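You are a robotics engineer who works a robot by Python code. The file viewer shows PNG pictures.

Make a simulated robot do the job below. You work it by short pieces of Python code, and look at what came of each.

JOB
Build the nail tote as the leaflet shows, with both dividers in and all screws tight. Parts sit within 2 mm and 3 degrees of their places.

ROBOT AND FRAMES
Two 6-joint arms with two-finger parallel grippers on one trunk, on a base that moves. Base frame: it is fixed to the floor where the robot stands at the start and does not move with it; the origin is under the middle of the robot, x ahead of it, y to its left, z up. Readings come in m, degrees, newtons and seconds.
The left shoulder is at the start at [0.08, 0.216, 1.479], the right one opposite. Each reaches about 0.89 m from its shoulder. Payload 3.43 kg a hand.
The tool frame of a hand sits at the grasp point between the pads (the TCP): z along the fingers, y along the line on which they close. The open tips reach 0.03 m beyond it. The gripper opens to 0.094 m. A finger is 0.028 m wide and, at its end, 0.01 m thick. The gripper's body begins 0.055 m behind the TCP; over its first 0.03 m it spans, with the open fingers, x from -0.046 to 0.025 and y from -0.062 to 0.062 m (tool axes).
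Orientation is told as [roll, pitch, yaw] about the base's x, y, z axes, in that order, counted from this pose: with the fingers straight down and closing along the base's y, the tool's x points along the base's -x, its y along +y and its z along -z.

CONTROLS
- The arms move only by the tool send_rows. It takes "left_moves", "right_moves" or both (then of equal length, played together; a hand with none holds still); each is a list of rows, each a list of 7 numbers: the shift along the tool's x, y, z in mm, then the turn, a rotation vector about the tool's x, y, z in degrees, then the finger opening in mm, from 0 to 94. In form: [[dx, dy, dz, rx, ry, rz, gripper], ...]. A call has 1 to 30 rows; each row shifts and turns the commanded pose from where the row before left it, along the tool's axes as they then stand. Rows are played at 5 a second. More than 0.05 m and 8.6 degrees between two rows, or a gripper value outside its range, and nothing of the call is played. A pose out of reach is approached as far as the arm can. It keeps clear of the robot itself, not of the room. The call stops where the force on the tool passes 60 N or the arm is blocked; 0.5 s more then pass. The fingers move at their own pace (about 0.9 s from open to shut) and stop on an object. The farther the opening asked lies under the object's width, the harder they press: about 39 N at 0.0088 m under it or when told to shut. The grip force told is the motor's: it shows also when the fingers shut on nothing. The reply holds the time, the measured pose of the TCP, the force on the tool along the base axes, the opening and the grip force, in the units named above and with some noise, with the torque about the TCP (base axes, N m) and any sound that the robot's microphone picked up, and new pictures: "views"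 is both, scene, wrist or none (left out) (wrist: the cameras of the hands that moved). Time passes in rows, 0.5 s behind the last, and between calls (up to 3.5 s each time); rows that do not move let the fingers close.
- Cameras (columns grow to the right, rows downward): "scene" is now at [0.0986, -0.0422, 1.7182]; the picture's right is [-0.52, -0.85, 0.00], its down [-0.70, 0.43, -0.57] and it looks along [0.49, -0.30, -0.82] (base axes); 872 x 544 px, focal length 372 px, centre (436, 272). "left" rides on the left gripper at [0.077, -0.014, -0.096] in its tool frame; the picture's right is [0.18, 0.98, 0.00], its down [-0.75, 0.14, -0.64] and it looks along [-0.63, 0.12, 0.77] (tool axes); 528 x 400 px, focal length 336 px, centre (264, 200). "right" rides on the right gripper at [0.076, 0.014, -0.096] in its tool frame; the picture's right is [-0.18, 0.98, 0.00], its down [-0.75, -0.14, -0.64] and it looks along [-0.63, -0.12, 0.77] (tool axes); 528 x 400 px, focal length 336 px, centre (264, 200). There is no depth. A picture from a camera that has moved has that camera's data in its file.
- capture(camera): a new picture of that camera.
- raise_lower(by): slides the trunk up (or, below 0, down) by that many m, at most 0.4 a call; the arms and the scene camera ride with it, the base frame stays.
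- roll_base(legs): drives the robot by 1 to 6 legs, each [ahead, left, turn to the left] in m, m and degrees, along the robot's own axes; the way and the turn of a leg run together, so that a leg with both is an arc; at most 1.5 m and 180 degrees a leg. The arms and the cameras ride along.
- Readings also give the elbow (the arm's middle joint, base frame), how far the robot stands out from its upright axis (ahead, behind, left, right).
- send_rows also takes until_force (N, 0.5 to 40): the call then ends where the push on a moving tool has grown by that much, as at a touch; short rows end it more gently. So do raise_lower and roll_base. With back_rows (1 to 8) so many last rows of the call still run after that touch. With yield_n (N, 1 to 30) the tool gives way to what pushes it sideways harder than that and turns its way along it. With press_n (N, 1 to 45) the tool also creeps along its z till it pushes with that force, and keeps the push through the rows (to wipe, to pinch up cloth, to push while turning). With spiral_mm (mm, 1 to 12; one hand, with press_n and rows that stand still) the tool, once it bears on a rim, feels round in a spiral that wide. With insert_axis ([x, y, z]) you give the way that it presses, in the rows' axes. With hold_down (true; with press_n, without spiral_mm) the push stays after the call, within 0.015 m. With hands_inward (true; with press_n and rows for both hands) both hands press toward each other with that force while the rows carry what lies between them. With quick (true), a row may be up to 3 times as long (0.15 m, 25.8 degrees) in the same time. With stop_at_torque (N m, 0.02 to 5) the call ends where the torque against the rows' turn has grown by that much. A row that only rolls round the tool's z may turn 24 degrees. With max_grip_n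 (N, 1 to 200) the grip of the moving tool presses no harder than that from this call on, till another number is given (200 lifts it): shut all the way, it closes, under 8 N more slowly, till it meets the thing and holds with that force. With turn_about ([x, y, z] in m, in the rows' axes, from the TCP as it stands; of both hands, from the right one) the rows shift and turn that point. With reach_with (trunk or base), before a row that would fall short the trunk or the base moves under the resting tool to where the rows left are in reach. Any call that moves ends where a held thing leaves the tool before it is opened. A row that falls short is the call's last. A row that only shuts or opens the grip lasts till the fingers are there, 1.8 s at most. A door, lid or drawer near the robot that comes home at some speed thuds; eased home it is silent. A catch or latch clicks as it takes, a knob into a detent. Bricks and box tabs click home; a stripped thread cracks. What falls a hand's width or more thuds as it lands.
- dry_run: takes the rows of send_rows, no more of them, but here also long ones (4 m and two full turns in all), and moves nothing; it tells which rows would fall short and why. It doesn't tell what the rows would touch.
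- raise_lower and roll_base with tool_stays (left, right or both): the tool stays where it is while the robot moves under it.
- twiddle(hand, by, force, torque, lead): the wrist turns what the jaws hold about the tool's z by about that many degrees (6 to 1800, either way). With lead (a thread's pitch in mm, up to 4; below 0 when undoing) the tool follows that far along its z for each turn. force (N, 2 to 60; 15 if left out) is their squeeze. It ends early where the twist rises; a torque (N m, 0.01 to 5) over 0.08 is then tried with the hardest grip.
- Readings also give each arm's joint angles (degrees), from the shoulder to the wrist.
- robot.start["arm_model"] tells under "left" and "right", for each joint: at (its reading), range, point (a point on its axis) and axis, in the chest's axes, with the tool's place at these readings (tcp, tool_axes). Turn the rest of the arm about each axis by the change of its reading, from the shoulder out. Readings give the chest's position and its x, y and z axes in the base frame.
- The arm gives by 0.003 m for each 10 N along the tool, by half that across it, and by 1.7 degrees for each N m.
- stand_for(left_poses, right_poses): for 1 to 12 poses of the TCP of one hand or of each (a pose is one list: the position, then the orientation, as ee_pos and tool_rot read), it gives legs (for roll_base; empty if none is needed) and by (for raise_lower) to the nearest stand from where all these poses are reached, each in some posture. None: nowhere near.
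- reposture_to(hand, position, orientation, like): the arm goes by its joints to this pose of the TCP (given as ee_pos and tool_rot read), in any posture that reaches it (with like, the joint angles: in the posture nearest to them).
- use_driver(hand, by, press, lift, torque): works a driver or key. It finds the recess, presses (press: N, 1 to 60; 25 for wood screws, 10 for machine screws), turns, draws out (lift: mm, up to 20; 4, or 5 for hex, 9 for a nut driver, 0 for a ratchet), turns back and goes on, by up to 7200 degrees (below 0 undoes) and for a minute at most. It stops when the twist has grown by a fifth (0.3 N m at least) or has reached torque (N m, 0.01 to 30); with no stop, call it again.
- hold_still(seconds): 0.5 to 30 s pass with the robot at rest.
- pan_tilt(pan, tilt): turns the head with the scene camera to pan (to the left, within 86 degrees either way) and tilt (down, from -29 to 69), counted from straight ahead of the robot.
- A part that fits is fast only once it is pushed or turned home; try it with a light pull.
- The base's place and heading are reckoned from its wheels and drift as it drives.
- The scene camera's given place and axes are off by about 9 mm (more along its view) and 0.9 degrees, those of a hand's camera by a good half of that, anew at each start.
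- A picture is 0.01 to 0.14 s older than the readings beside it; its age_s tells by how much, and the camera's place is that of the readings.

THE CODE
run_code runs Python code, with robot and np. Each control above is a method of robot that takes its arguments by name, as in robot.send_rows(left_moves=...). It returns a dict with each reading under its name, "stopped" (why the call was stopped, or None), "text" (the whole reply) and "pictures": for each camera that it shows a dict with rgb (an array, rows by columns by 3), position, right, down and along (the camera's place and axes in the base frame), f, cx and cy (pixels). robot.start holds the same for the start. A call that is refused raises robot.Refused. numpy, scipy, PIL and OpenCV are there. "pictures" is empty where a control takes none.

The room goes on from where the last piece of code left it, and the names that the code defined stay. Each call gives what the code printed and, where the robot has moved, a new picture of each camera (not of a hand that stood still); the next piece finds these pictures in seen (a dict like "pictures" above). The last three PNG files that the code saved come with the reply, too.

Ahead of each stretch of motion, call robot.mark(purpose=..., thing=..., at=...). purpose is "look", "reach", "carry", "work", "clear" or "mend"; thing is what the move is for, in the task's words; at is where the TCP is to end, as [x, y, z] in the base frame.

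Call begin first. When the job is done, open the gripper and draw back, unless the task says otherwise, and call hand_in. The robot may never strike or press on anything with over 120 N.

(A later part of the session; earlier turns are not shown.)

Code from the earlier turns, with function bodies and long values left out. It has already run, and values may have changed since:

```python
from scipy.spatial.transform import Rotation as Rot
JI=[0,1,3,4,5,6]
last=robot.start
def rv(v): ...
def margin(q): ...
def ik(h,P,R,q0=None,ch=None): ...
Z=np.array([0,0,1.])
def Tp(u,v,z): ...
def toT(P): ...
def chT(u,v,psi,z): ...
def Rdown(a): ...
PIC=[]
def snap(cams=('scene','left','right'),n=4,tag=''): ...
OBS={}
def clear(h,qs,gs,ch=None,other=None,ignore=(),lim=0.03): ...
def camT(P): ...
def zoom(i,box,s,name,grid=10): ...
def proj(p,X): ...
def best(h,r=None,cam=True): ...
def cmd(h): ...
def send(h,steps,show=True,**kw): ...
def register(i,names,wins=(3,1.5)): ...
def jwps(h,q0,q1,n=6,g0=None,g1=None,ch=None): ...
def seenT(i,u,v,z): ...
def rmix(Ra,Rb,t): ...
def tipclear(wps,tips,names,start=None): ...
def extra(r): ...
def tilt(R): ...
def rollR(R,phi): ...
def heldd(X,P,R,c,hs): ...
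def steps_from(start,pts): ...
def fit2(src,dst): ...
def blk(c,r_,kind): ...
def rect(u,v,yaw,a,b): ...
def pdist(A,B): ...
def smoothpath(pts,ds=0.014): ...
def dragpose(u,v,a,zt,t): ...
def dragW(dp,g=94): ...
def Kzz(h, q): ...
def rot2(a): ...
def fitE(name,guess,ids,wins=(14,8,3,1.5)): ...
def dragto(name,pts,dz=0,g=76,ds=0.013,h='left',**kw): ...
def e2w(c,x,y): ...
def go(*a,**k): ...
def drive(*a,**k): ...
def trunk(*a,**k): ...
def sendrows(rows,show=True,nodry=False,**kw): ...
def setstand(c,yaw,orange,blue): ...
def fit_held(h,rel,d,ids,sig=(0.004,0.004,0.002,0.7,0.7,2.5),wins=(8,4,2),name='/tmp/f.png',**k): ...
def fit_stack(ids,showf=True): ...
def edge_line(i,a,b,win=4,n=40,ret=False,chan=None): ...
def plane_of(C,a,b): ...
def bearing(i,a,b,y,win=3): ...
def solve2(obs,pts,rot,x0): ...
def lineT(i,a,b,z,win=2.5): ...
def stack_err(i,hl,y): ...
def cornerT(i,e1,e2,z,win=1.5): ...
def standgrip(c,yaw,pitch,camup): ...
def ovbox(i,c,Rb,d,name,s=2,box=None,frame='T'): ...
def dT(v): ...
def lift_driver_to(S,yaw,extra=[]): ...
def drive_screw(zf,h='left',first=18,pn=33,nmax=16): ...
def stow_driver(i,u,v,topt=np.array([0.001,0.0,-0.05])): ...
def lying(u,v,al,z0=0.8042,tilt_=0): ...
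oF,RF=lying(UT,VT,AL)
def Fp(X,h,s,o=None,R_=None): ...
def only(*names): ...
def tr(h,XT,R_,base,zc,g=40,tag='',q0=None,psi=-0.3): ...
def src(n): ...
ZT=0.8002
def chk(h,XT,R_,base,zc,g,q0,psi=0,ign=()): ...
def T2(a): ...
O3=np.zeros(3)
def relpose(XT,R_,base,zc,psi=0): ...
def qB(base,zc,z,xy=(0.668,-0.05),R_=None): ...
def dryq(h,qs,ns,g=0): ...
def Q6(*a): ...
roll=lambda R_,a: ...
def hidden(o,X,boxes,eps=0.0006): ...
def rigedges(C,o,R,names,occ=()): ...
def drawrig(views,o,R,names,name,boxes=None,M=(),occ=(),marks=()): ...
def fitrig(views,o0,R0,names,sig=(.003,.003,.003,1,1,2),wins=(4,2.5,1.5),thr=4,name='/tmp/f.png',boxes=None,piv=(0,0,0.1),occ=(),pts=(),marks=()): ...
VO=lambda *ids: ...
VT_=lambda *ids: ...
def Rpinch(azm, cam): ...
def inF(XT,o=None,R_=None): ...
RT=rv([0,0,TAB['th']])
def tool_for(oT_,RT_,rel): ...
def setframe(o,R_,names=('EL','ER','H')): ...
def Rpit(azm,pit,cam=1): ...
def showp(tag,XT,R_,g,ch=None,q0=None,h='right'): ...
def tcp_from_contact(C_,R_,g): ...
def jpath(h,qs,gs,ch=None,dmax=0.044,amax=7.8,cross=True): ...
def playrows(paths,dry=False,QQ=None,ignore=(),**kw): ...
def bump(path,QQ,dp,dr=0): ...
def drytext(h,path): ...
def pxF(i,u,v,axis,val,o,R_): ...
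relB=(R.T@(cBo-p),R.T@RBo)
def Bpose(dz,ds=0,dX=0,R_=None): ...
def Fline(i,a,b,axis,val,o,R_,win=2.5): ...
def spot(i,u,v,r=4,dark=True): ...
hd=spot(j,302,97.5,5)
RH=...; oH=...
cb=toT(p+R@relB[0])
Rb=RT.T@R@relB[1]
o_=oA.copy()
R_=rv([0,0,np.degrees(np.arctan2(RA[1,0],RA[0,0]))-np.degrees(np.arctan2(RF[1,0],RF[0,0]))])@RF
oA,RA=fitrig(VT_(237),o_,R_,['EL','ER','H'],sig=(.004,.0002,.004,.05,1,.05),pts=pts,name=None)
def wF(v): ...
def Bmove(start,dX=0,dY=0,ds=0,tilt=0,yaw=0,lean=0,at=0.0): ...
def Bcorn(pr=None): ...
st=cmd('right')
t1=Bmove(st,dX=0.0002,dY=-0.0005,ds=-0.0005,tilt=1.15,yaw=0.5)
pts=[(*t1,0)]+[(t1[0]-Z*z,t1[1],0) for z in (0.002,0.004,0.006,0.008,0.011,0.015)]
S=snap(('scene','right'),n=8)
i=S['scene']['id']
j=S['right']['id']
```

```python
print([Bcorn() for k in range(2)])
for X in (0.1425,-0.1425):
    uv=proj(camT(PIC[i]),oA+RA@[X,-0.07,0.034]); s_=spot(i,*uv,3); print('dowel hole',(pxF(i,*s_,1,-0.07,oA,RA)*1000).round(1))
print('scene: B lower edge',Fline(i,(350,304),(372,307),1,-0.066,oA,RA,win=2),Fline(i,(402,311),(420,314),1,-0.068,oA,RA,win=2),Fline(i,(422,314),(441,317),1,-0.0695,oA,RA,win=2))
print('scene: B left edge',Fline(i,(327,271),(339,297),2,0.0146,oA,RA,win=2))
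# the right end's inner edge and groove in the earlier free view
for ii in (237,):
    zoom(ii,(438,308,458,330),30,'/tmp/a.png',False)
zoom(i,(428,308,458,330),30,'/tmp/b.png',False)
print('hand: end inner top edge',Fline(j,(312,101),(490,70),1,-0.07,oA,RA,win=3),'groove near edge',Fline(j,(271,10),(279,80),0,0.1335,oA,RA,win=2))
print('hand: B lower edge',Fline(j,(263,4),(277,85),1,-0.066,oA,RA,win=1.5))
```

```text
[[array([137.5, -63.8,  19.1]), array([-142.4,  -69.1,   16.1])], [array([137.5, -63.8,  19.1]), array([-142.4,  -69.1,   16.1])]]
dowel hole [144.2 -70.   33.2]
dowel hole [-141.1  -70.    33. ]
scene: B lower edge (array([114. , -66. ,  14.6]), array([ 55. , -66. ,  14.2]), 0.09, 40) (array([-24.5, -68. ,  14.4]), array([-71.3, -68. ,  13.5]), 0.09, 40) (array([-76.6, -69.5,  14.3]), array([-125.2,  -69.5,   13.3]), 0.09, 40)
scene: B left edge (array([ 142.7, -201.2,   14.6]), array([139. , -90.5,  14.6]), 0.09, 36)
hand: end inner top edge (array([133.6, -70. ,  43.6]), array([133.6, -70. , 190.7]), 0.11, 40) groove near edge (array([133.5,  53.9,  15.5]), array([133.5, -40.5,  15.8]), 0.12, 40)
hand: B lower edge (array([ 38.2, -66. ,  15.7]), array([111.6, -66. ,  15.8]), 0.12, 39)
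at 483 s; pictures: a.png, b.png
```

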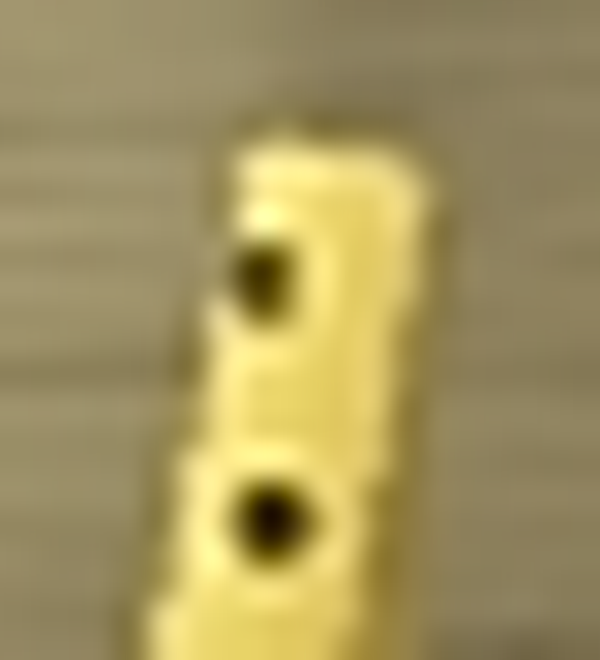

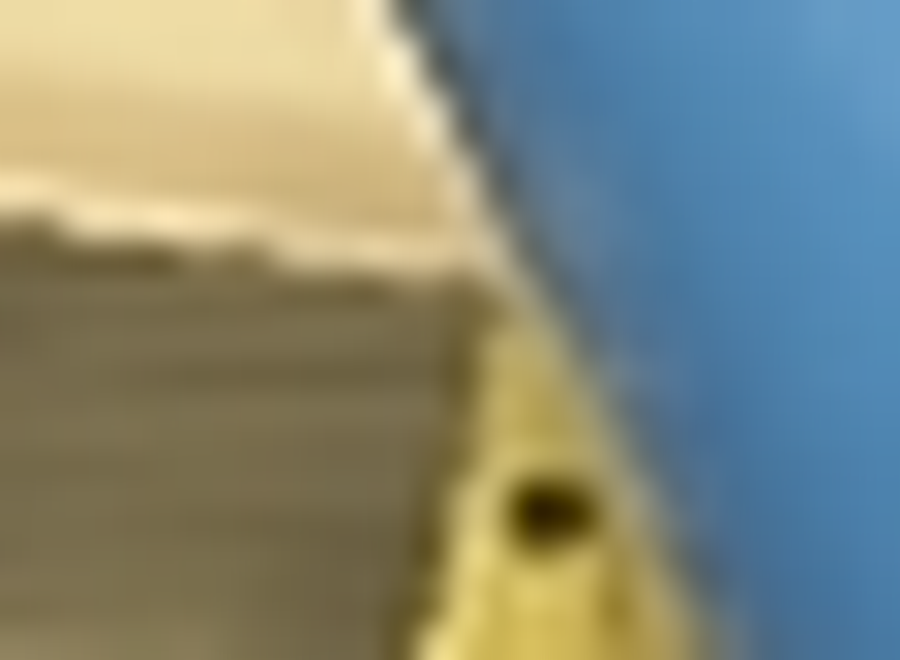

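```python
st=cmd('right'); pts=[]
for k,(dy,yw,tt) in enumerate([(0.0006,0,0),(0.0008,-0.08,-0.03),(0.0009,-0.16,-0.06),(0.001,-0.24,-0.09),(0.0011,-0.32,-0.12),(0.0012,-0.40,-0.15),(0.0014,-0.46,-0.2)]):
    pts.append((*Bmove(st,dX=0.0004,dY=dy,yaw=yw,tilt=tt,at=0.138),0))
for dy,yw,tt in [(0.002,-0.42,-0.35),(0.003,-0.36,-0.5),(0.005,-0.32,-0.7),(0.009,-0.3,-0.9),(0.015,-0.3,-1.05)]:
    pts.append((*Bmove(st,dX=0.0004,dY=dy,yaw=yw,tilt=tt,at=0.138),0))
r=send('right',steps_from(st,pts),until_force=4)
print(Bcorn())
S=snap(('scene','right'),n=8); i=S['scene']['id']; j=S['right']['id']
zoom(i,(310,240,480,350),8,'/tmp/a.png',False)
```

```text
t 485.0 stopped: stopped in row 10 (right hand): the force on the tool changed by as much as was asked; the commanded pose now lies on the row's line, as far along as the tool got
  left [0.6834, 0.2216, 1.0999] [7.2, -34.2, 22.7] F [-0.2, -0.3, -0.4]  T [0.0, 0.05, 0.0] w 0.0498 gf 0.0
  right [0.7872, -0.2838, 1.0881] [-0.3, -26.7, 62.5] F [0.0, 0.5, -0.8]  T [-0.07, 0.05, -0.02] w 0.01 gf 38.9
  > stops so far: 2, the hardest at 89 N
  > stopped in row 10 (right hand): the force on the tool changed by as much as was asked; the commanded pose now lies on the row's line, as far along as the tool got
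[array([138.5, -63.2,  18.2]), array([-141.5,  -67.9,   17.6])]
pics {'scene': 244, 'right': 245}
at 485 s; pictures: scene, a.png
```

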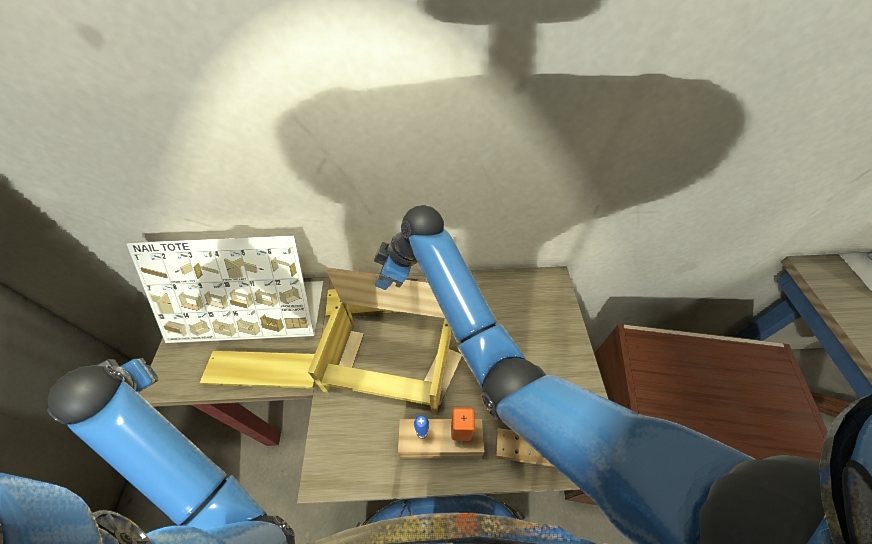

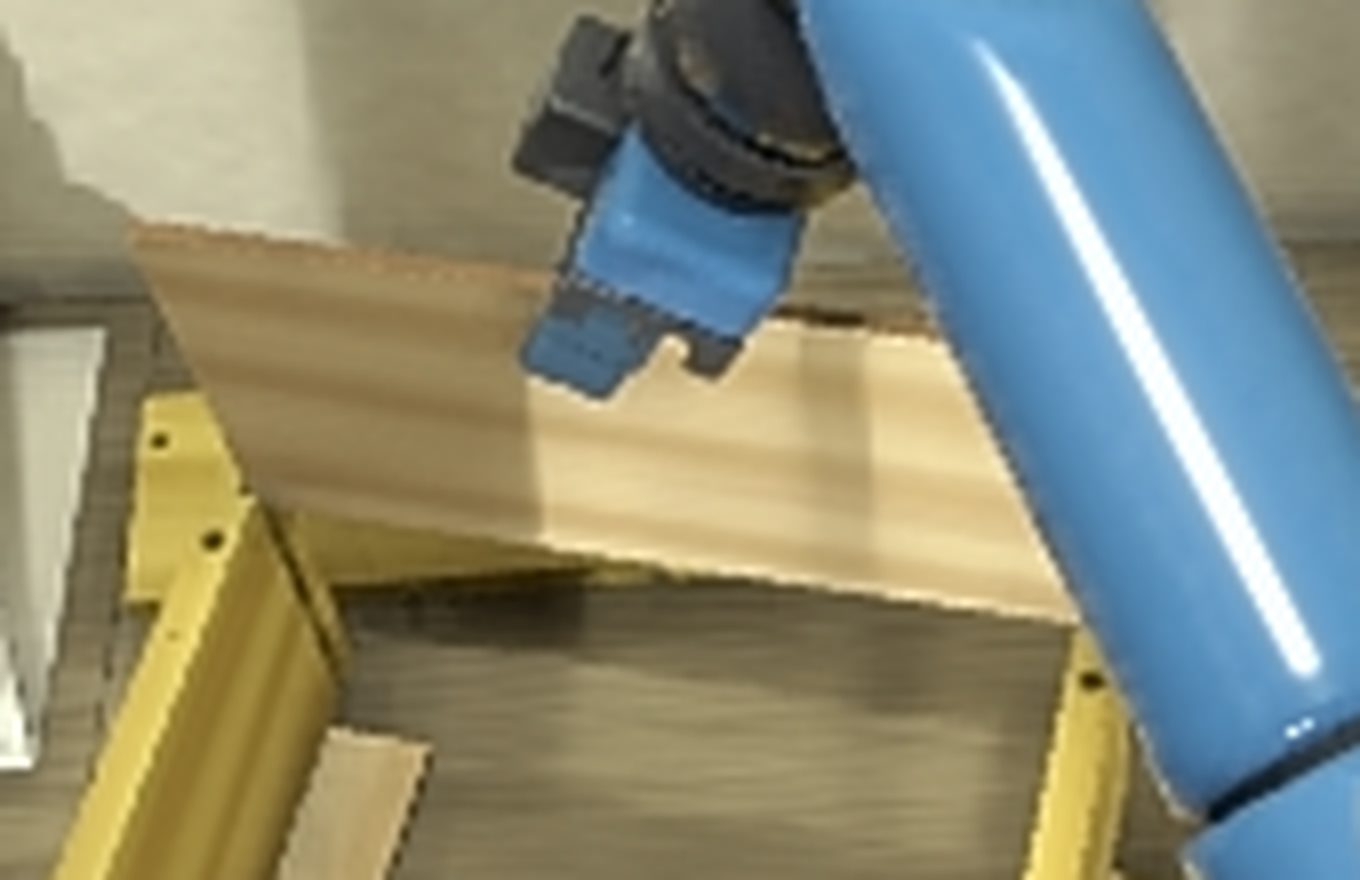

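```python
for ii in (242,244):
    for X in (0.1425,-0.1425):
        uv=proj(camT(PIC[ii]),oA+RA@[X,-0.07,0.034]); s_=spot(ii,*uv,3); print('dowel hole',(pxF(ii,*s_,1,-0.07,oA,RA)*1000).round(1))
    print('scene: B lower edge',Fline(ii,(350,304),(372,307),1,-0.066,oA,RA,win=2),Fline(ii,(402,311),(420,314),1,-0.068,oA,RA,win=2),Fline(ii,(422,314),(441,317),1,-0.0695,oA,RA,win=2))
    print('scene: B left edge',Fline(ii,(327,271),(339,297),2,0.0146,oA,RA,win=2))
zoom(244,(428,308,458,330),30,'/tmp/b.png',False)
zoom(244,(328,290,358,312),30,'/tmp/a.png',False)
zoom(237,(328,290,358,312),30,'/tmp/c.png',False)
print(r['right_force'],r['right_wrist_torque'])
```

```text
dowel hole [144.2 -70.   33.2]
dowel hole [-141.1  -70.    33. ]
scene: B lower edge (array([114. , -66. ,  14.6]), array([ 55. , -66. ,  14.2]), 0.09, 40) (array([-24.5, -68. ,  14.4]), array([-71.3, -68. ,  13.5]), 0.09, 40) (array([-76.6, -69.5,  14.3]), array([-125.2,  -69.5,   13.3]), 0.09, 40)
scene: B left edge (array([ 142.7, -201.2,   14.6]), array([139. , -90.5,  14.6]), 0.09, 36)
dowel hole [144.3 -70.   33.2]
dowel hole [-142.2  -70.    32.9]
scene: B lower edge (array([114., -66.,  15.]), array([ 54.9, -66. ,  14.9]), 0.09, 40) (array([-24.6, -68. ,  15.2]), array([-71.4, -68. ,  14.5]), 0.08, 40) (array([-76.7, -69.5,  15.2]), array([-125.3,  -69.5,   14.4]), 0.1, 40)
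scene: B left edge (array([ 143.2, -200.7,   14.6]), array([139.1, -90.3,  14.6]), 0.07, 38)
[0.0, 0.5, -0.8] [-0.07, 0.05, -0.02]
at 485 s; pictures: b.png, a.png, c.png
```

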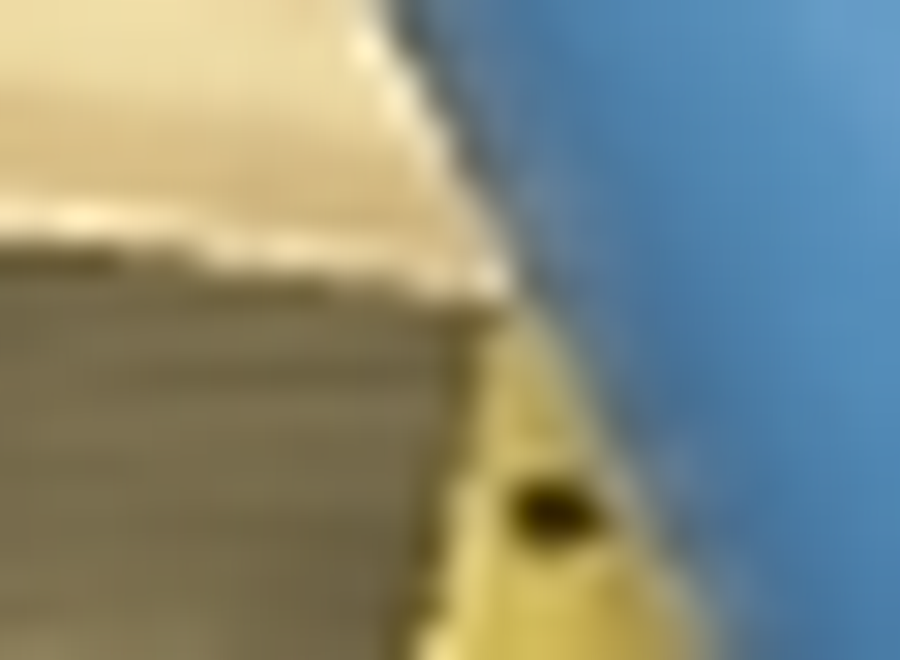

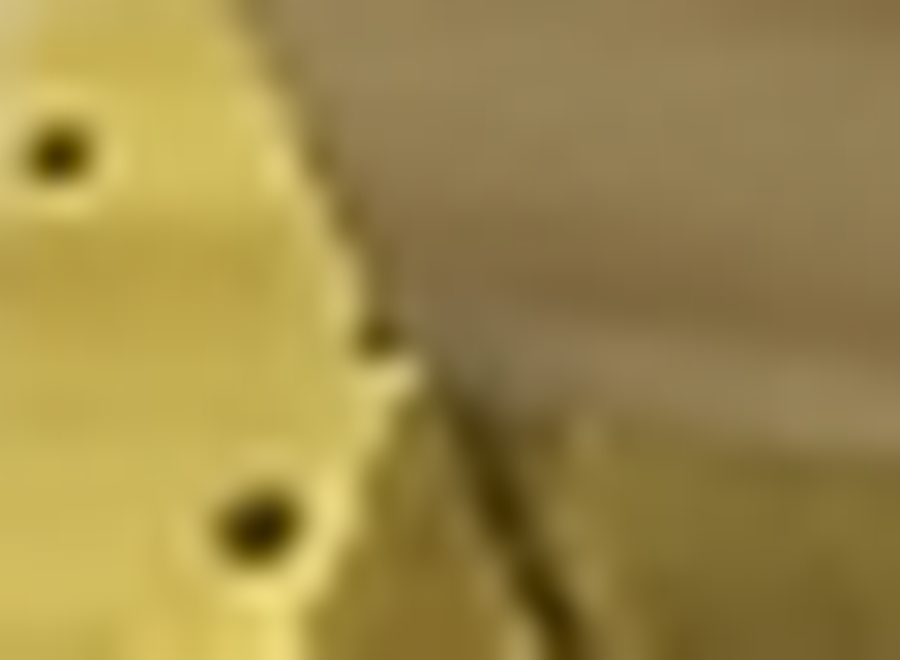

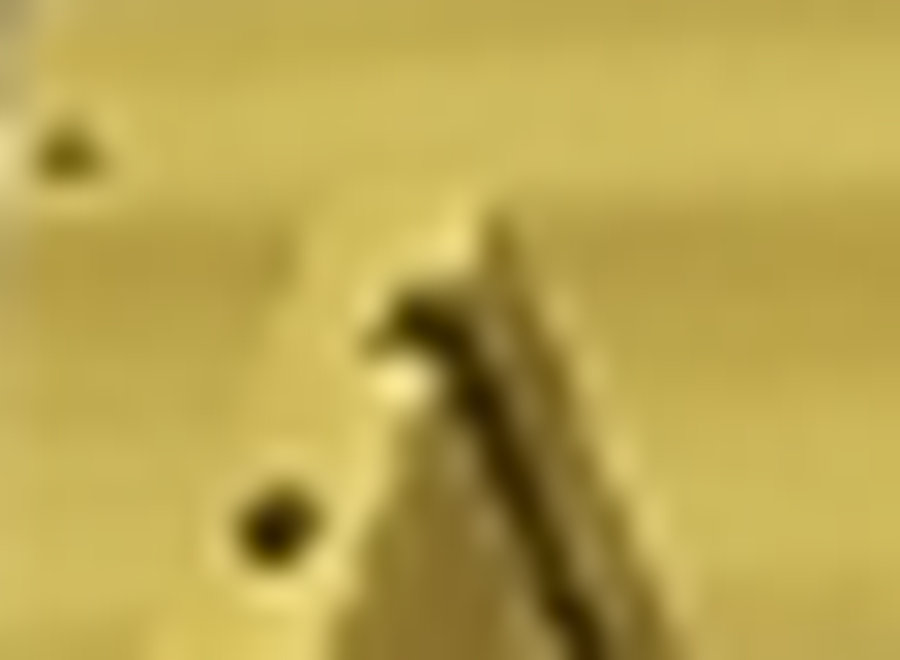

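```python
st=cmd('right'); pts=[]
for dx,dy,tt in [(0.0008,0.0,0),(0.0016,0.0002,-0.03),(0.0024,0.0004,-0.06),(0.003,0.0006,-0.1),(0.003,0.0015,-0.25),(0.0028,0.003,-0.45),(0.0026,0.006,-0.7),(0.0025,0.011,-0.9),(0.0025,0.018,-1.0)]:
    pts.append((*Bmove(st,dX=dx,dY=dy,tilt=tt,at=0.138),0))
r=send('right',steps_from(st,pts),until_force=4)
print(Bcorn())
S=snap(('scene','right'),n=8); i=S['scene']['id']; j=S['right']['id']
zoom(i,(310,240,480,350),8,'/tmp/a.png',False)
```

```text
t 488.0 stopped: None
  left [0.6834, 0.2219, 1.0999] [7.2, -34.2, 22.7] F [-0.2, -0.1, -0.2]  T [0.03, 0.01, 0.0] w 0.0498 gf 0.1
  right [0.7863, -0.2849, 1.0691] [-0.4, -28.2, 62.7] F [0.5, 1.0, -2.7]  T [0.04, -0.01, -0.06] w 0.01 gf 39.1
  > stops so far: 2, the hardest at 89 N
[array([141.8, -47.9,  17.5]), array([-138.2,  -45.4,   17. ])]
pics {'scene': 246, 'right': 247}
at 488 s; pictures: scene, right, a.png
```

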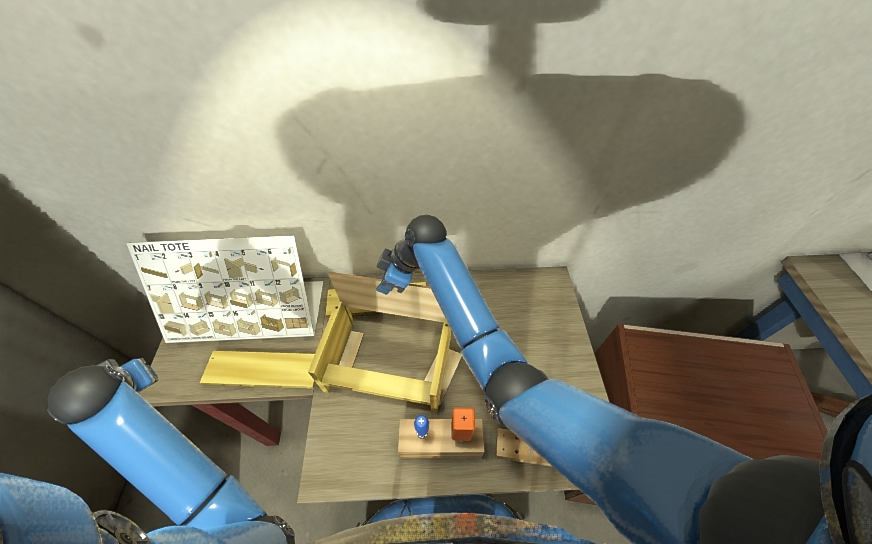

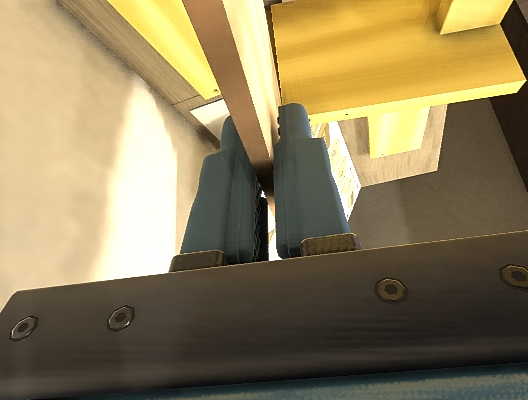

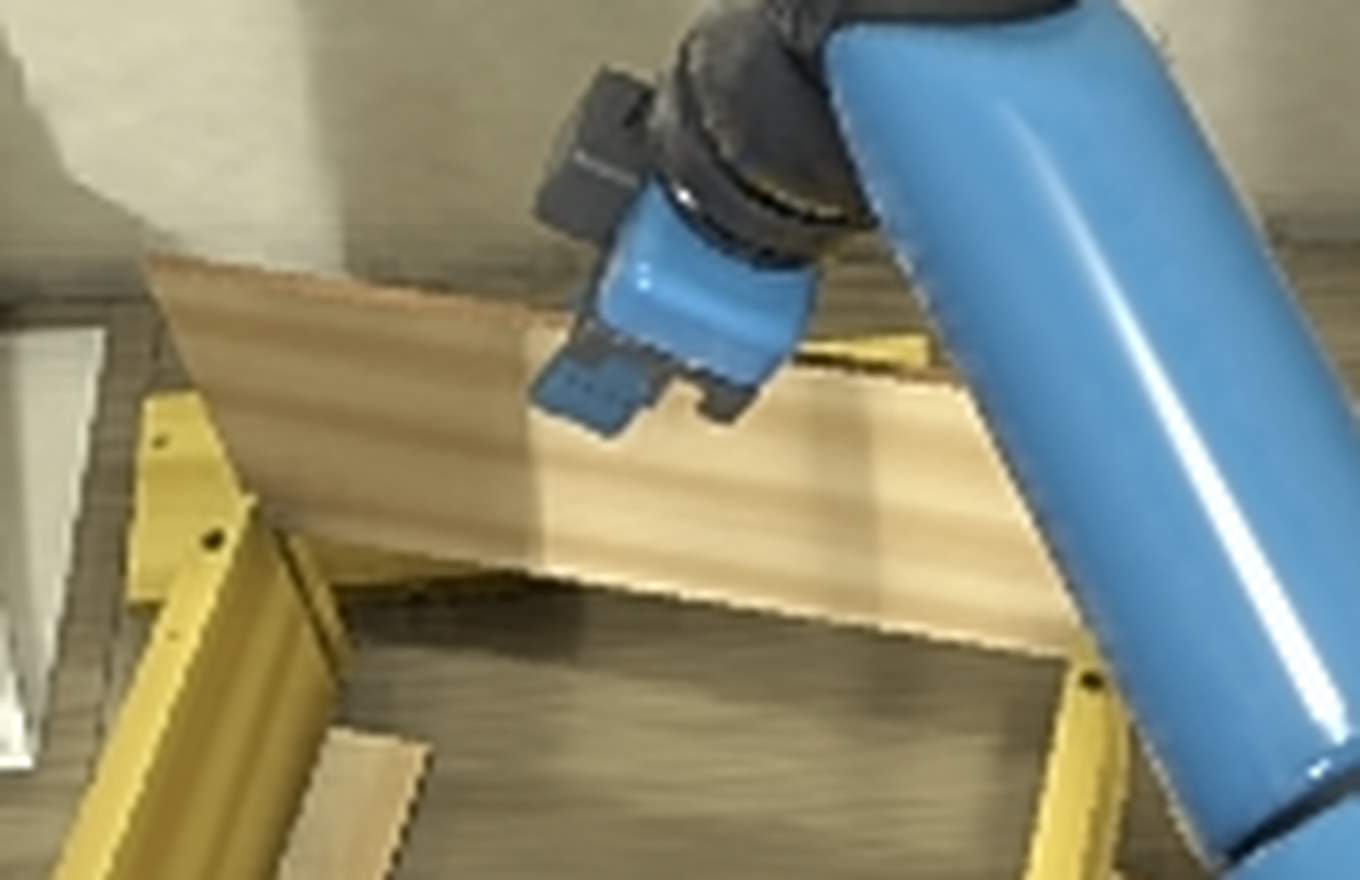

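```python
st=cmd('right'); print(Bcorn(st)); pts=[]
for dy in (0.015,0.035,0.055,0.075,0.095,0.110,0.117,0.120,0.122,0.124,0.126):
    pts.append((*Bmove(st,dY=dy,tilt=min(0.25,dy*10)),0))
r=send('right',steps_from(st,pts),until_force=8)
print(Bcorn())
S=snap(('scene','right'),n=8); i=S['scene']['id']; j=S['right']['id']
zoom(i,(300,260,480,420),6,'/tmp/a.png',False)
```

```text
[array([141. , -45.2,  18.2]), array([-139. ,  -45.1,   17.6])]
t 493.8 stopped: None
  left [0.6825, 0.2202, 1.0995] [7.2, -34.3, 22.7] F [-0.8, -0.3, 0.4]  T [0.0, 0.01, 0.02] w 0.0498 gf 0.1
  right [0.7881, -0.2819, 0.9465] [-0.7, -28.2, 62.6] F [0.1, -1.1, 4.7]  T [0.05, 0.06, 0.04] w 0.01 gf 39.0
  > stops so far: 2, the hardest at 89 N
[array([143.7,  75. ,  17.1]), array([-136.2,   77.7,   16.8])]
pics {'scene': 248, 'right': 249}
at 494 s; pictures: scene, right, a.png
```

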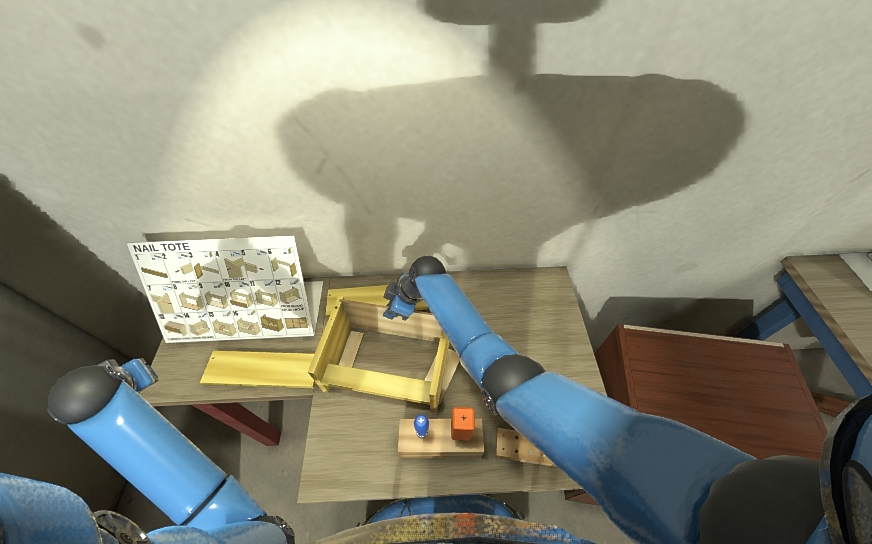

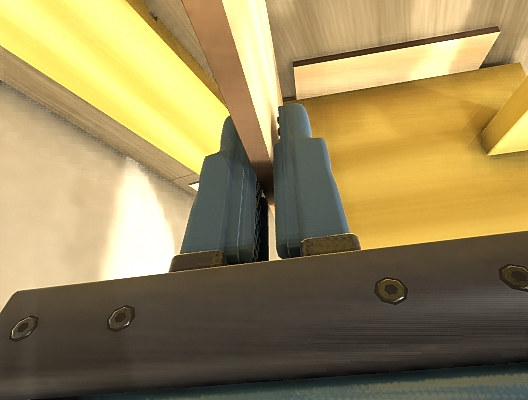

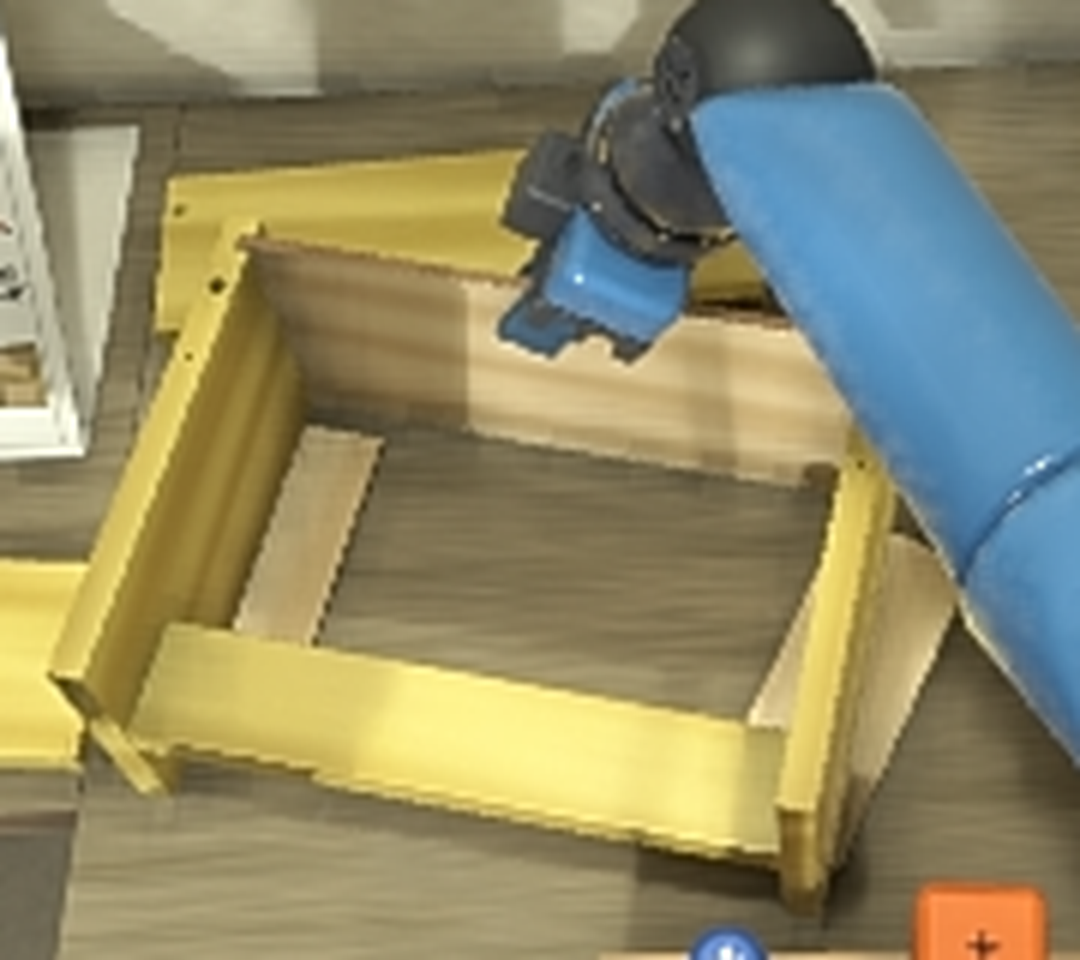

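```python
setframe(oA,RA,('EL','ER','H','B'))
for c in range(2,6):
    print(c,[blk(c,r_,'dowel' if c%2 else 'screw').round(4) for r_ in (0,1)])
def FpA(X,Y,s): return oA+RA@np.array([X,Y,s])
HL,HR=FpA(0.1425,-0.07,0.035),FpA(-0.1425,-0.07,0.035); print(HL,HR)
qL0=np.array(last['left_joint angles']); qR0=np.array(last['right_joint angles'])
def dryjump(h,XT,R_,g=20,q0=None):
    q0=np.array(last[h+'_joint angles']) if q0 is None else q0
    q=ik(h,Tp(*XT),R_,q0)
    if q is None: return 'no ik'
    W=jwps(h,np.array(last[h+'_joint angles']),q,12,g,g)
    return q.round(0)[JI],round(margin(q)),clear(h,[q],[g],lim=0.03),drytext(h,W)[:150]
for r_ in (0,1):
    for yaw in (-11,-60):
        print('L dowel',r_,yaw,dryjump('left',blk(3,r_,'dowel')+[0,0,0.0215],Rdown(yaw)))
for H in (HL,HR):
    for dz in (0.065,0.039): print('L hole',dryjump('left',H+[0,0,dz],Rdown(-15)))
```

```text
2 [array([ 0.5008, -0.3983,  0.8383]), array([ 0.5302, -0.4042,  0.8383])]
3 [array([ 0.4949, -0.4277,  0.8447]), array([ 0.5243, -0.4336,  0.8447])]
4 [array([ 0.4889, -0.4571,  0.8383]), array([ 0.5183, -0.4631,  0.8383])]
5 [array([ 0.4829, -0.4865,  0.8447]), array([ 0.5124, -0.4925,  0.8447])]
[0.8503 0.049  0.9462] [ 0.7803 -0.2273  0.9462]
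L dowel 0 -11 (array([-69.,  28.,  46.,   0., -73.,  58.]), 38, {'sblock': (-0.013, 'finger', 0)}, 'left hand would fall short: row 7, 8, 9, 10, 11, 12 (row 7: the arm would meet the other arm; short by 0.05 m and 3.0 degrees; no clear posture reache')
L dowel 0 -60 (array([-69.,  28.,  46.,   0., -73.,   9.]), 38, {'sblock': (-0.013, 'finger', 0)}, 'left hand would fall short: row 7, 8, 9, 10, 11, 12 (row 7: the arm would meet the other arm; short by 0.045 m and 4.0 degrees; no clear posture reach')
L dowel 1 -11 (array([-66.,  32.,  37.,   0., -70.,  55.]), 35, {'sblock': (-0.013, 'finger', 0)}, 'left hand would fall short: row 7, 8, 9, 10, 11, 12 (row 7: the arm would meet the other arm; short by 0.038 m and 2.0 degrees; no clear posture reach')
L dowel 1 -60 (array([-66.,  32.,  37.,   0., -70.,   6.]), 35, {'sblock': (-0.013, 'finger', 0)}, 'left hand would fall short: row 7, 8, 9, 10, 11, 12 (row 7: the arm would meet the other arm; short by 0.045 m and 4.0 degrees; no clear posture reach')
L hole (array([  1.,  30.,  69.,   0., -99., -17.]), 16, {}, 'every row is in reach')
L hole (array([  1.,  30.,  64.,   0., -94., -17.]), 21, {'leaf': (0.027, 'body', 0), 'f_EL': (0.011, 'finger', 0), 'f_B': (0.007, 'finger', 0)}, 'every row is in reach')
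L hole (array([-30.,  30.,  69.,   0., -99.,  15.]), 16, {}, 'left hand would fall short: row 10, 11, 12 (row 10: the arm would meet the other arm; short by 0.036 m and 4.0 degrees; no clear posture reaches the l')
L hole (array([-30.,  30.,  64.,   0., -94.,  15.]), 21, {'f_ER': (0.011, 'finger', 0), 'f_B': (0.007, 'finger', 0)}, 'left hand would fall short: row 10, 11, 12 (row 10: the arm would meet the other arm; short by 0.036 m and 4.0 degrees; no clear posture reaches the l')
at 494 s; pictures: scene
```

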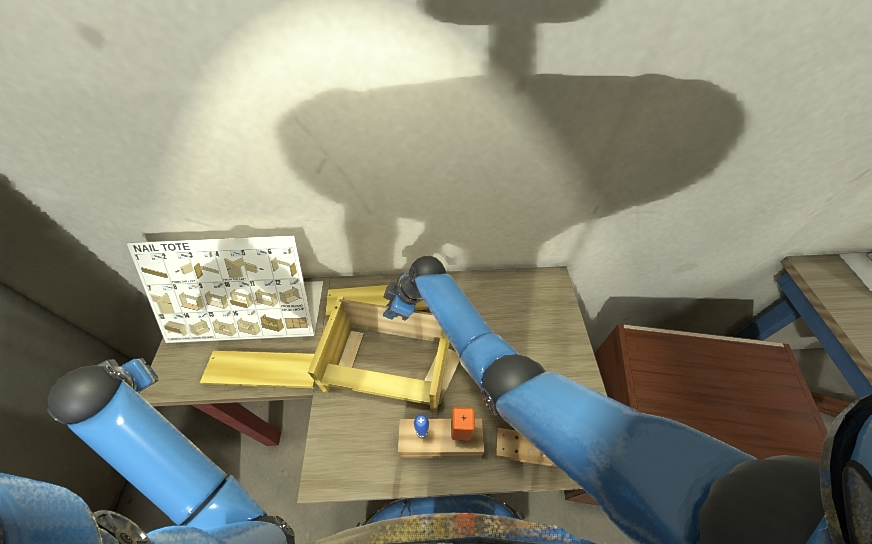

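```python
for q in (Q6(-69,28,46,0,-73,-30),Q6(-66,32,37,0,-70,-30),Q6(-69,20,66,0,-86,-30),Q6(-60,30,46,0,-73,-30)):
    W=jwps('right',qR0,q,12,10,10); print(q[JI],drytext('right',W)[:260])
```

```text
[-69.  28.  46.   0. -73. -30.] right hand would fall short: row 9, 10, 11, 12 (row 9: the arm would meet the robot's body; short by 0.004 m and 0.0 degrees; no clear posture reaches the last pose from here; it does with the base 0.0 m ahead and 0.2 to the left; with reach_with the robot loo
[-66.  32.  37.   0. -70. -30.] right hand would fall short: row 10, 11, 12 (row 10: the arm would meet the robot's body; short by 0.016 m and 2.0 degrees; no clear posture reaches the last pose from here; it does with the base -0.071 m ahead and 0.071 to the left and the trunk moved by -0.1
[-69.  20.  66.   0. -86. -30.] right hand would fall short: row 9, 10, 11, 12 (row 9: the arm would meet the robot's body; short by 0.004 m and 0.0 degrees; no clear posture reaches the last pose from here; it does with the base 0.0 m ahead and 0.2 to the left; it does with the tool turned 
[-60.  30.  46.   0. -73. -30.] right hand would fall short: row 12 (row 12: the arm would meet the robot's body; short by 0.022 m and 2.0 degrees; no clear posture reaches the last pose from here; it does with the base 0.0 m ahead and 0.1 to the left; it does with the tool turned by [15.0,
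at 494 s; pictures: scene
```

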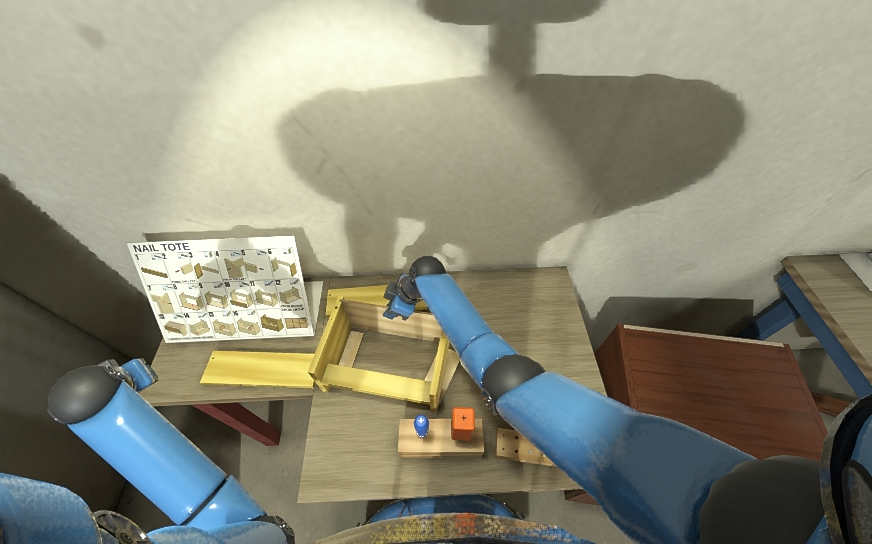

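```python
OBS['sblock']=([0.5116,-0.411,0.8145],[0.03,0.09,0.0145],-11)
SC=FpA(0,-0.07,0.045)
for base,zc in [((0.245,0.02),1.503),((0.245,0.02),1.46),((0.245,-0.02),1.46)]:
    ch=chT(*base,0,zc); print('==',base,zc)
    for tag,XT,yaw in [('d5a',blk(5,0,'dowel')+[0,0,0.0215],-40),('d5b hi',blk(5,1,'dowel')+[0,0,0.07],-40),('d3a',blk(3,0,'dowel')+[0,0,0.0215],-40),('d3b hi',blk(3,1,'dowel')+[0,0,0.07],-40),('HR',HR+[0,0,0.06],-15),('HL',HL+[0,0,0.039],0),('HL',HL+[0,0,0.06],0)]:
        showp(tag,XT,Rdown(yaw),20,ch,Q6(0,10,80,0,-90,0))
    showp('S1',(0.756,0.272,ZT+0.031),Rdown(-95.8),94,ch,Q6(0,10,80,0,-90,-90),'left')
    showp('S1 put',SC+[0,0,0.031],Rdown(75.8),94,ch,Q6(0,10,80,0,-90,90),'left')
    showp('S1 put hi',SC+[0,0,0.06],Rdown(75.8),94,ch,Q6(0,10,80,0,-90,90),'left')
```

```text
== (0.245, 0.02) 1.503
d5a (array([ 61.,  -3.,  87.,  -0., -84., -21.]), 31, {'table': (0.036, 'finger', 0), 'sblock': (0.007, 'finger', 0)})
d5b hi (array([ 58.,  -1.,  94.,  -0., -93., -18.]), 22, {})
d3a (array([ 54., -10.,  94.,  -0., -84., -14.]), 31, {'table': (0.036, 'finger', 0), 'sblock': (0.007, 'finger', 0)})
d3b hi (array([ 50.,  -7., 100.,  -0., -93., -10.]), 22, {})
HR (array([   4.,   17.,   88.,   -0., -105.,   11.]), 10, {'f_ER': (0.031, 'finger', 0), 'f_B': (0.026, 'finger', 0)})
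HL (array([-25.,  41.,  44.,  -0., -85.,  25.]), 30, {'leaf': (0.028, 'body', 0), 'f_EL': (0.01, 'finger', 0), 'f_B': (0.005, 'finger', 0)})
HL (array([-25.,  40.,  49.,  -0., -90.,  25.]), 25, {'leaf': (0.031, 'body', 0), 'f_EL': (0.03, 'finger', 0), 'f_B': (0.025, 'finger', 0)})
S1 (array([   5.,   17.,   55.,    0.,  -72., -101.]), 43, {'ext': (-0.002, 'finger', 0), 'leaf': (0.021, 'fingerb', 0), 'S1': (0.002, 'finger', 0)})
S1 put (array([-34.,  42.,  42.,   0., -83., 110.]), 32, {'f_B': (0.014, 'finger', 0)})
S1 put hi (array([-34.,  40.,  50.,   0., -90., 110.]), 25, {'f_B': (0.03, 'finger', 0)})
== (0.245, 0.02) 1.46
d5a (array([ 61.,  -4.,  96.,  -0., -92., -21.]), 23, {'table': (0.036, 'finger', 0), 'sblock': (0.007, 'finger', 0)})
d5b hi (array([  58.,   -1.,  101.,   -0., -101.,  -18.]), 14, {})
d3a (array([ 54., -11., 103.,  -0., -92., -14.]), 23, {'table': (0.036, 'finger', 0), 'sblock': (0.007, 'finger', 0)})
d3b hi (array([  50.,   -7.,  108.,   -0., -101.,  -10.]), 14, {})
HR (array([   4.,   18.,   94.,   -0., -112.,   11.]), 3, {'f_ER': (0.031, 'finger', 0), 'f_B': (0.026, 'finger', 0)})
HL (array([-25.,  40.,  54.,  -0., -94.,  25.]), 21, {'leaf': (0.028, 'body', 0), 'f_EL': (0.01, 'finger', 0), 'f_B': (0.005, 'finger', 0)})
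HL (array([-25.,  40.,  58.,  -0., -98.,  25.]), 17, {'leaf': (0.031, 'body', 0), 'f_EL': (0.03, 'finger', 0), 'f_B': (0.025, 'finger', 0)})
S1 (array([   5.,   14.,   68.,    0.,  -82., -101.]), 33, {'ext': (-0.002, 'finger', 0), 'leaf': (0.021, 'fingerb', 0), 'S1': (0.002, 'finger', 0)})
S1 put (array([-34.,  40.,  53.,   0., -92., 110.]), 23, {'f_B': (0.014, 'finger', 0)})
S1 put hi (array([-34.,  40.,  58.,   0., -98., 110.]), 17, {'f_B': (0.03, 'finger', 0)})
== (0.245, -0.02) 1.46
d5a (array([ 58.,  -9., 101.,  -0., -92., -18.]), 23, {'table': (0.036, 'finger', 0), 'sblock': (0.007, 'finger', 0)})
d5b hi (array([  54.,   -6.,  107.,   -0., -101.,  -14.]), 14, {})
d3a (array([ 48., -16., 107.,  -0., -91.,  -8.]), 24, {'table': (0.036, 'finger', 0), 'sblock': (0.007, 'finger', 0)})
d3b hi (array([  45.,  -12.,  112.,   -0., -101.,   -5.]), 14, {})
HR (array([  -1.,   18.,   94.,   -0., -112.,   16.]), 3, {'f_ER': (0.031, 'finger', 0), 'f_B': (0.026, 'finger', 0)})
HL (array([-28.,  44.,  45.,  -0., -90.,  28.]), 25, {'leaf': (0.028, 'body', 0), 'f_EL': (0.01, 'finger', 0), 'f_B': (0.005, 'finger', 0)})
HL (array([-28.,  44.,  50.,  -0., -94.,  28.]), 21, {'leaf': (0.031, 'body', 0), 'f_EL': (0.03, 'finger', 0), 'f_B': (0.025, 'finger', 0)})
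S1 (array([  10.,   15.,   66.,    0.,  -81., -106.]), 34, {'ext': (-0.002, 'finger', 0), 'leaf': (0.021, 'fingerb', 0), 'S1': (0.002, 'finger', 0)})
S1 put (array([-30.,  35.,  61.,   0., -96., 106.]), 19, {'f_B': (0.014, 'finger', 0)})
S1 put hi (array([ -30.,   35.,   66.,    0., -101.,  106.]), 14, {'f_B': (0.03, 'finger', 0)})
at 494 s; pictures: none, as the robot has not moved
```

```python
pc,Rc=cmd('right'); RD=Rdown(77)
robot.mark(purpose='clear',thing='bottom panel',at=list(map(float,pc+Z*0.06)))
r=send('right',[(Z*0.0015,O3,0),(O3,O3,26)],show=False)
pc,Rc=cmd('right')
w=[(pc-Rc[:,2]*0.03+Z*0.035,Rc,26),(Tp(0.79,-0.21,1.03),rmix(Rc,RD,0.4),24),(Tp(0.70,-0.36,1.01),RD,22),(Tp(0.62,-0.42,0.975),RD,22)]
robot.mark(purpose='reach',thing='dowel',at=list(map(float,Tp(*(blk(3,1,'dowel')+[0,0,0.0215])))))
r=go(right=w)
for t in (0,0.5,1): 
    ch=chT(0.243,-0.1775+0.1975*t,0,1.502); showp('stay',(0.62,-0.42,0.975),RD,22,ch,np.array(last['right_joint angles'])); print(clear('left',[np.array(last['left_joint angles'])],[50],ch,lim=0.12))
r=drive(0.244,0.018,0,tool_stays='right')
S=snap(); i=S['scene']['id']; register(i,['S1','S2'])
print('base',toT(last['chest position']), 'R',toT(best('right')[0]))
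oA,RA=fitrig(VT_(i),oA,RA,['EL','ER','H'],occ=('B',),sig=(.004,.0002,.004,.05,1,.05)); setframe(oA,RA,('EL','ER','H','B')); print(oA)
```

```text
right rows 13 min margin 6.2 max step 10.7 end [   5.   -9.    0.  113.    0. -104.  -81.]
  near: {'f_B': (0.009, 'finger', 0)}
t 498.0 stopped: None
  left [0.6838, 0.2205, 1.1002] [7.2, -34.2, 22.7] F [0.5, 0.1, 0.1]  T [0.01, 0.01, 0.01] w 0.0498 gf 0.1
  right [0.5048, -0.5463, 0.9729] [-0.1, -0.4, 63.7] F [-0.2, -0.2, -0.2]  T [0.03, -0.02, 0.04] w 0.023 gf 0.1
  > stops so far: 2, the hardest at 89 N
   right T [ 0.6201 -0.4175  0.9722] err mm [ 0.7  2.4 -2.8] deg 0.37
stay (array([   5.,   -9.,  113.,   -0., -104.,  -82.]), 11, {})
{}
stay (array([  23.,   -5.,  109.,   -0., -104., -100.]), 11, {})
{}
stay (array([  37.,    3.,  101.,   -0., -103., -114.]), 12, {})
{}
t 502.5 stopped: None
  left [0.7389, 0.4126, 1.0994] [7.1, -34.2, 22.5] F [-0.5, -0.5, 0.5]  T [-0.01, 0.01, -0.02] w 0.0498 gf 0.2
  right [0.5065, -0.5425, 0.9724] [-0.1, -0.4, 63.4] F [0.5, 0.1, -0.1]  T [-0.03, 0.02, 0.03] w 0.023 gf 0.0
  > stops so far: 2, the hardest at 89 N
base [0.2482 0.0209 1.5018] -0.10774371352798973
pics {'scene': 250, 'left': 251, 'right': 252}
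rms 0.2
st13 [ 0.0037 -0.0036 -0.2504] +- [0.0004 0.0013 0.0872]
base [0.2479 0.0188 1.5018] R [ 0.6209 -0.4152  0.972 ]
edges [14] rms 0.44 shift mm/deg [ 0.86  0.03 -0.11 -0.   -0.1   0.  ] +- [0.22 0.2  0.32 0.05 0.17 0.05]
[ 0.8496 -0.0967  0.8762]
at 503 s; pictures: scene, right, left, f.png
```

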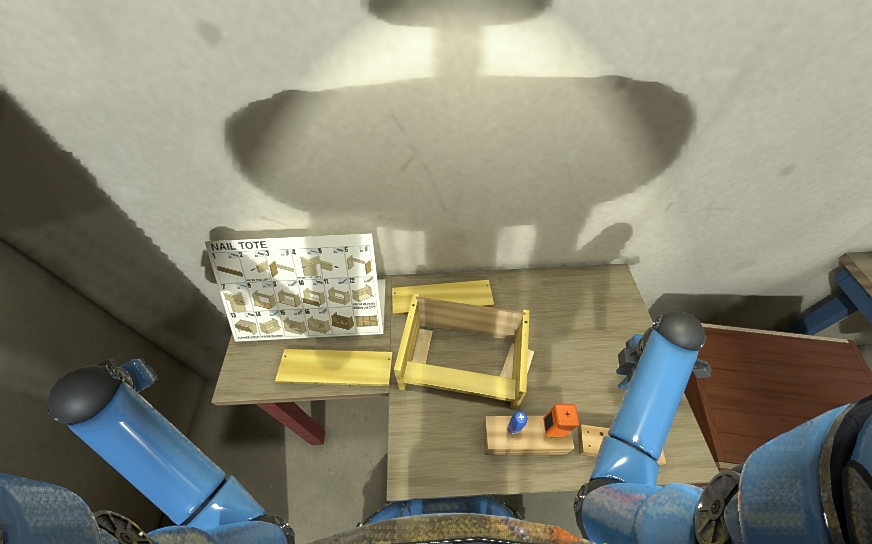

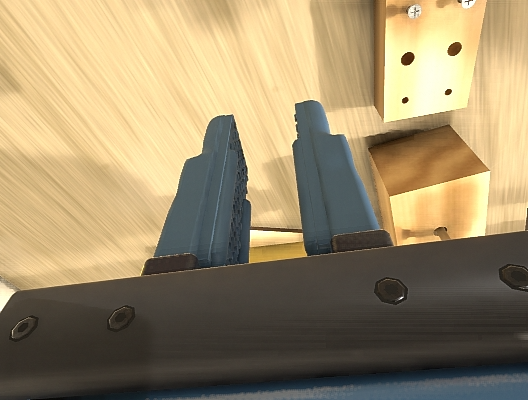

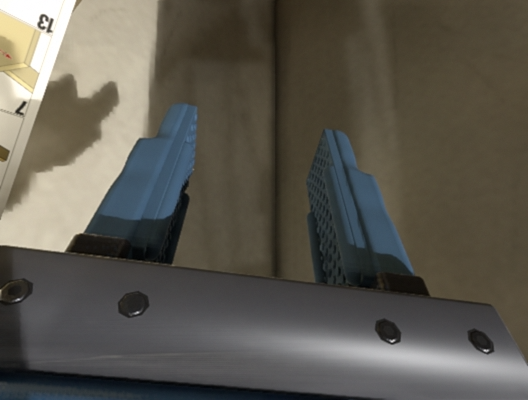

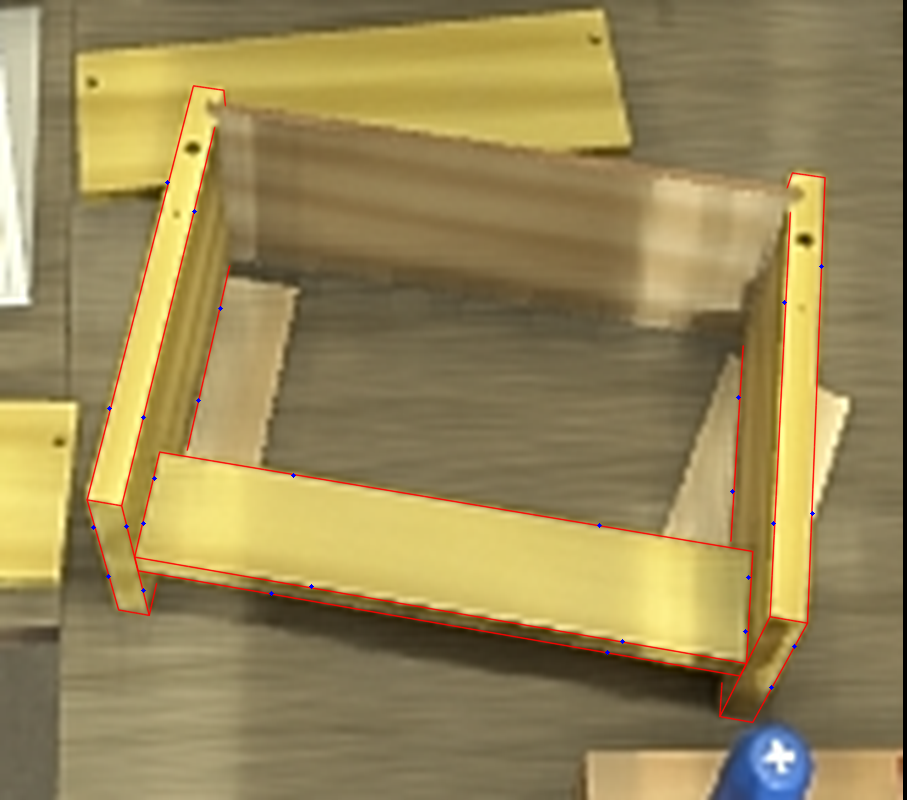

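```python
j=S['right']['id']
for (c,r_),uv in {(1,1):(408,58),(1,0):(454,49),(0,1):(405,100),(0,0):(448,91)}.items():
    b=blk(c,r_,'base'); print((c,r_),b,seenT(j,*spot(j,*uv,9 if c else 5),b[2]))
D=blk(3,1,'dowel')
w=[(Tp(D[0]+0.02,D[1]+0.002,D[2]+0.075),RD,22),(Tp(D[0],D[1],D[2]+0.042),RD,22)]
r=go(right=w)
S=snap(('right',)); j=S['right']['id']
uv=proj(camT(PIC[j]),D); print(uv); zoom(j,(200,40,320,160),7,'/tmp/a.png',False)
```

```text
(1, 1) [ 0.5362 -0.3748  0.8321] [ 0.5366 -0.3765  0.8321]
(1, 0) [ 0.5068 -0.3688  0.8321] [ 0.5076 -0.3704  0.8321]
(0, 1) [ 0.5422 -0.3454  0.8321] [ 0.5427 -0.3475  0.8321]
(0, 0) [ 0.5127 -0.3394  0.8321] [ 0.5137 -0.3415  0.8321]
right rows 5 min margin 13.4 max step 4.5 end [  50.   -7.    0.   96.    0.  -88. -127.]
  near: {'sblock': (0.028, 'finger', 4)}
t 503.9 stopped: None
  left [0.7387, 0.4127, 1.0994] [7.1, -34.2, 22.5] F [-0.6, -0.4, 0.5]  T [0.03, -0.02, 0.0] w 0.0498 gf 0.0
  right [0.408, -0.538, 0.8875] [-0.1, -0.2, 63.8] F [0.1, 0.8, 0.1]  T [0.01, 0.04, -0.04] w 0.023 gf 0.1
  > stops so far: 2, the hardest at 89 N
   right T [ 0.5244 -0.4332  0.8876] err mm [0.2 0.4 0.9] deg 0.28
pics {'right': 253}
[269.4088 123.1644]
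at 504 s; pictures: scene, right, a.png
```

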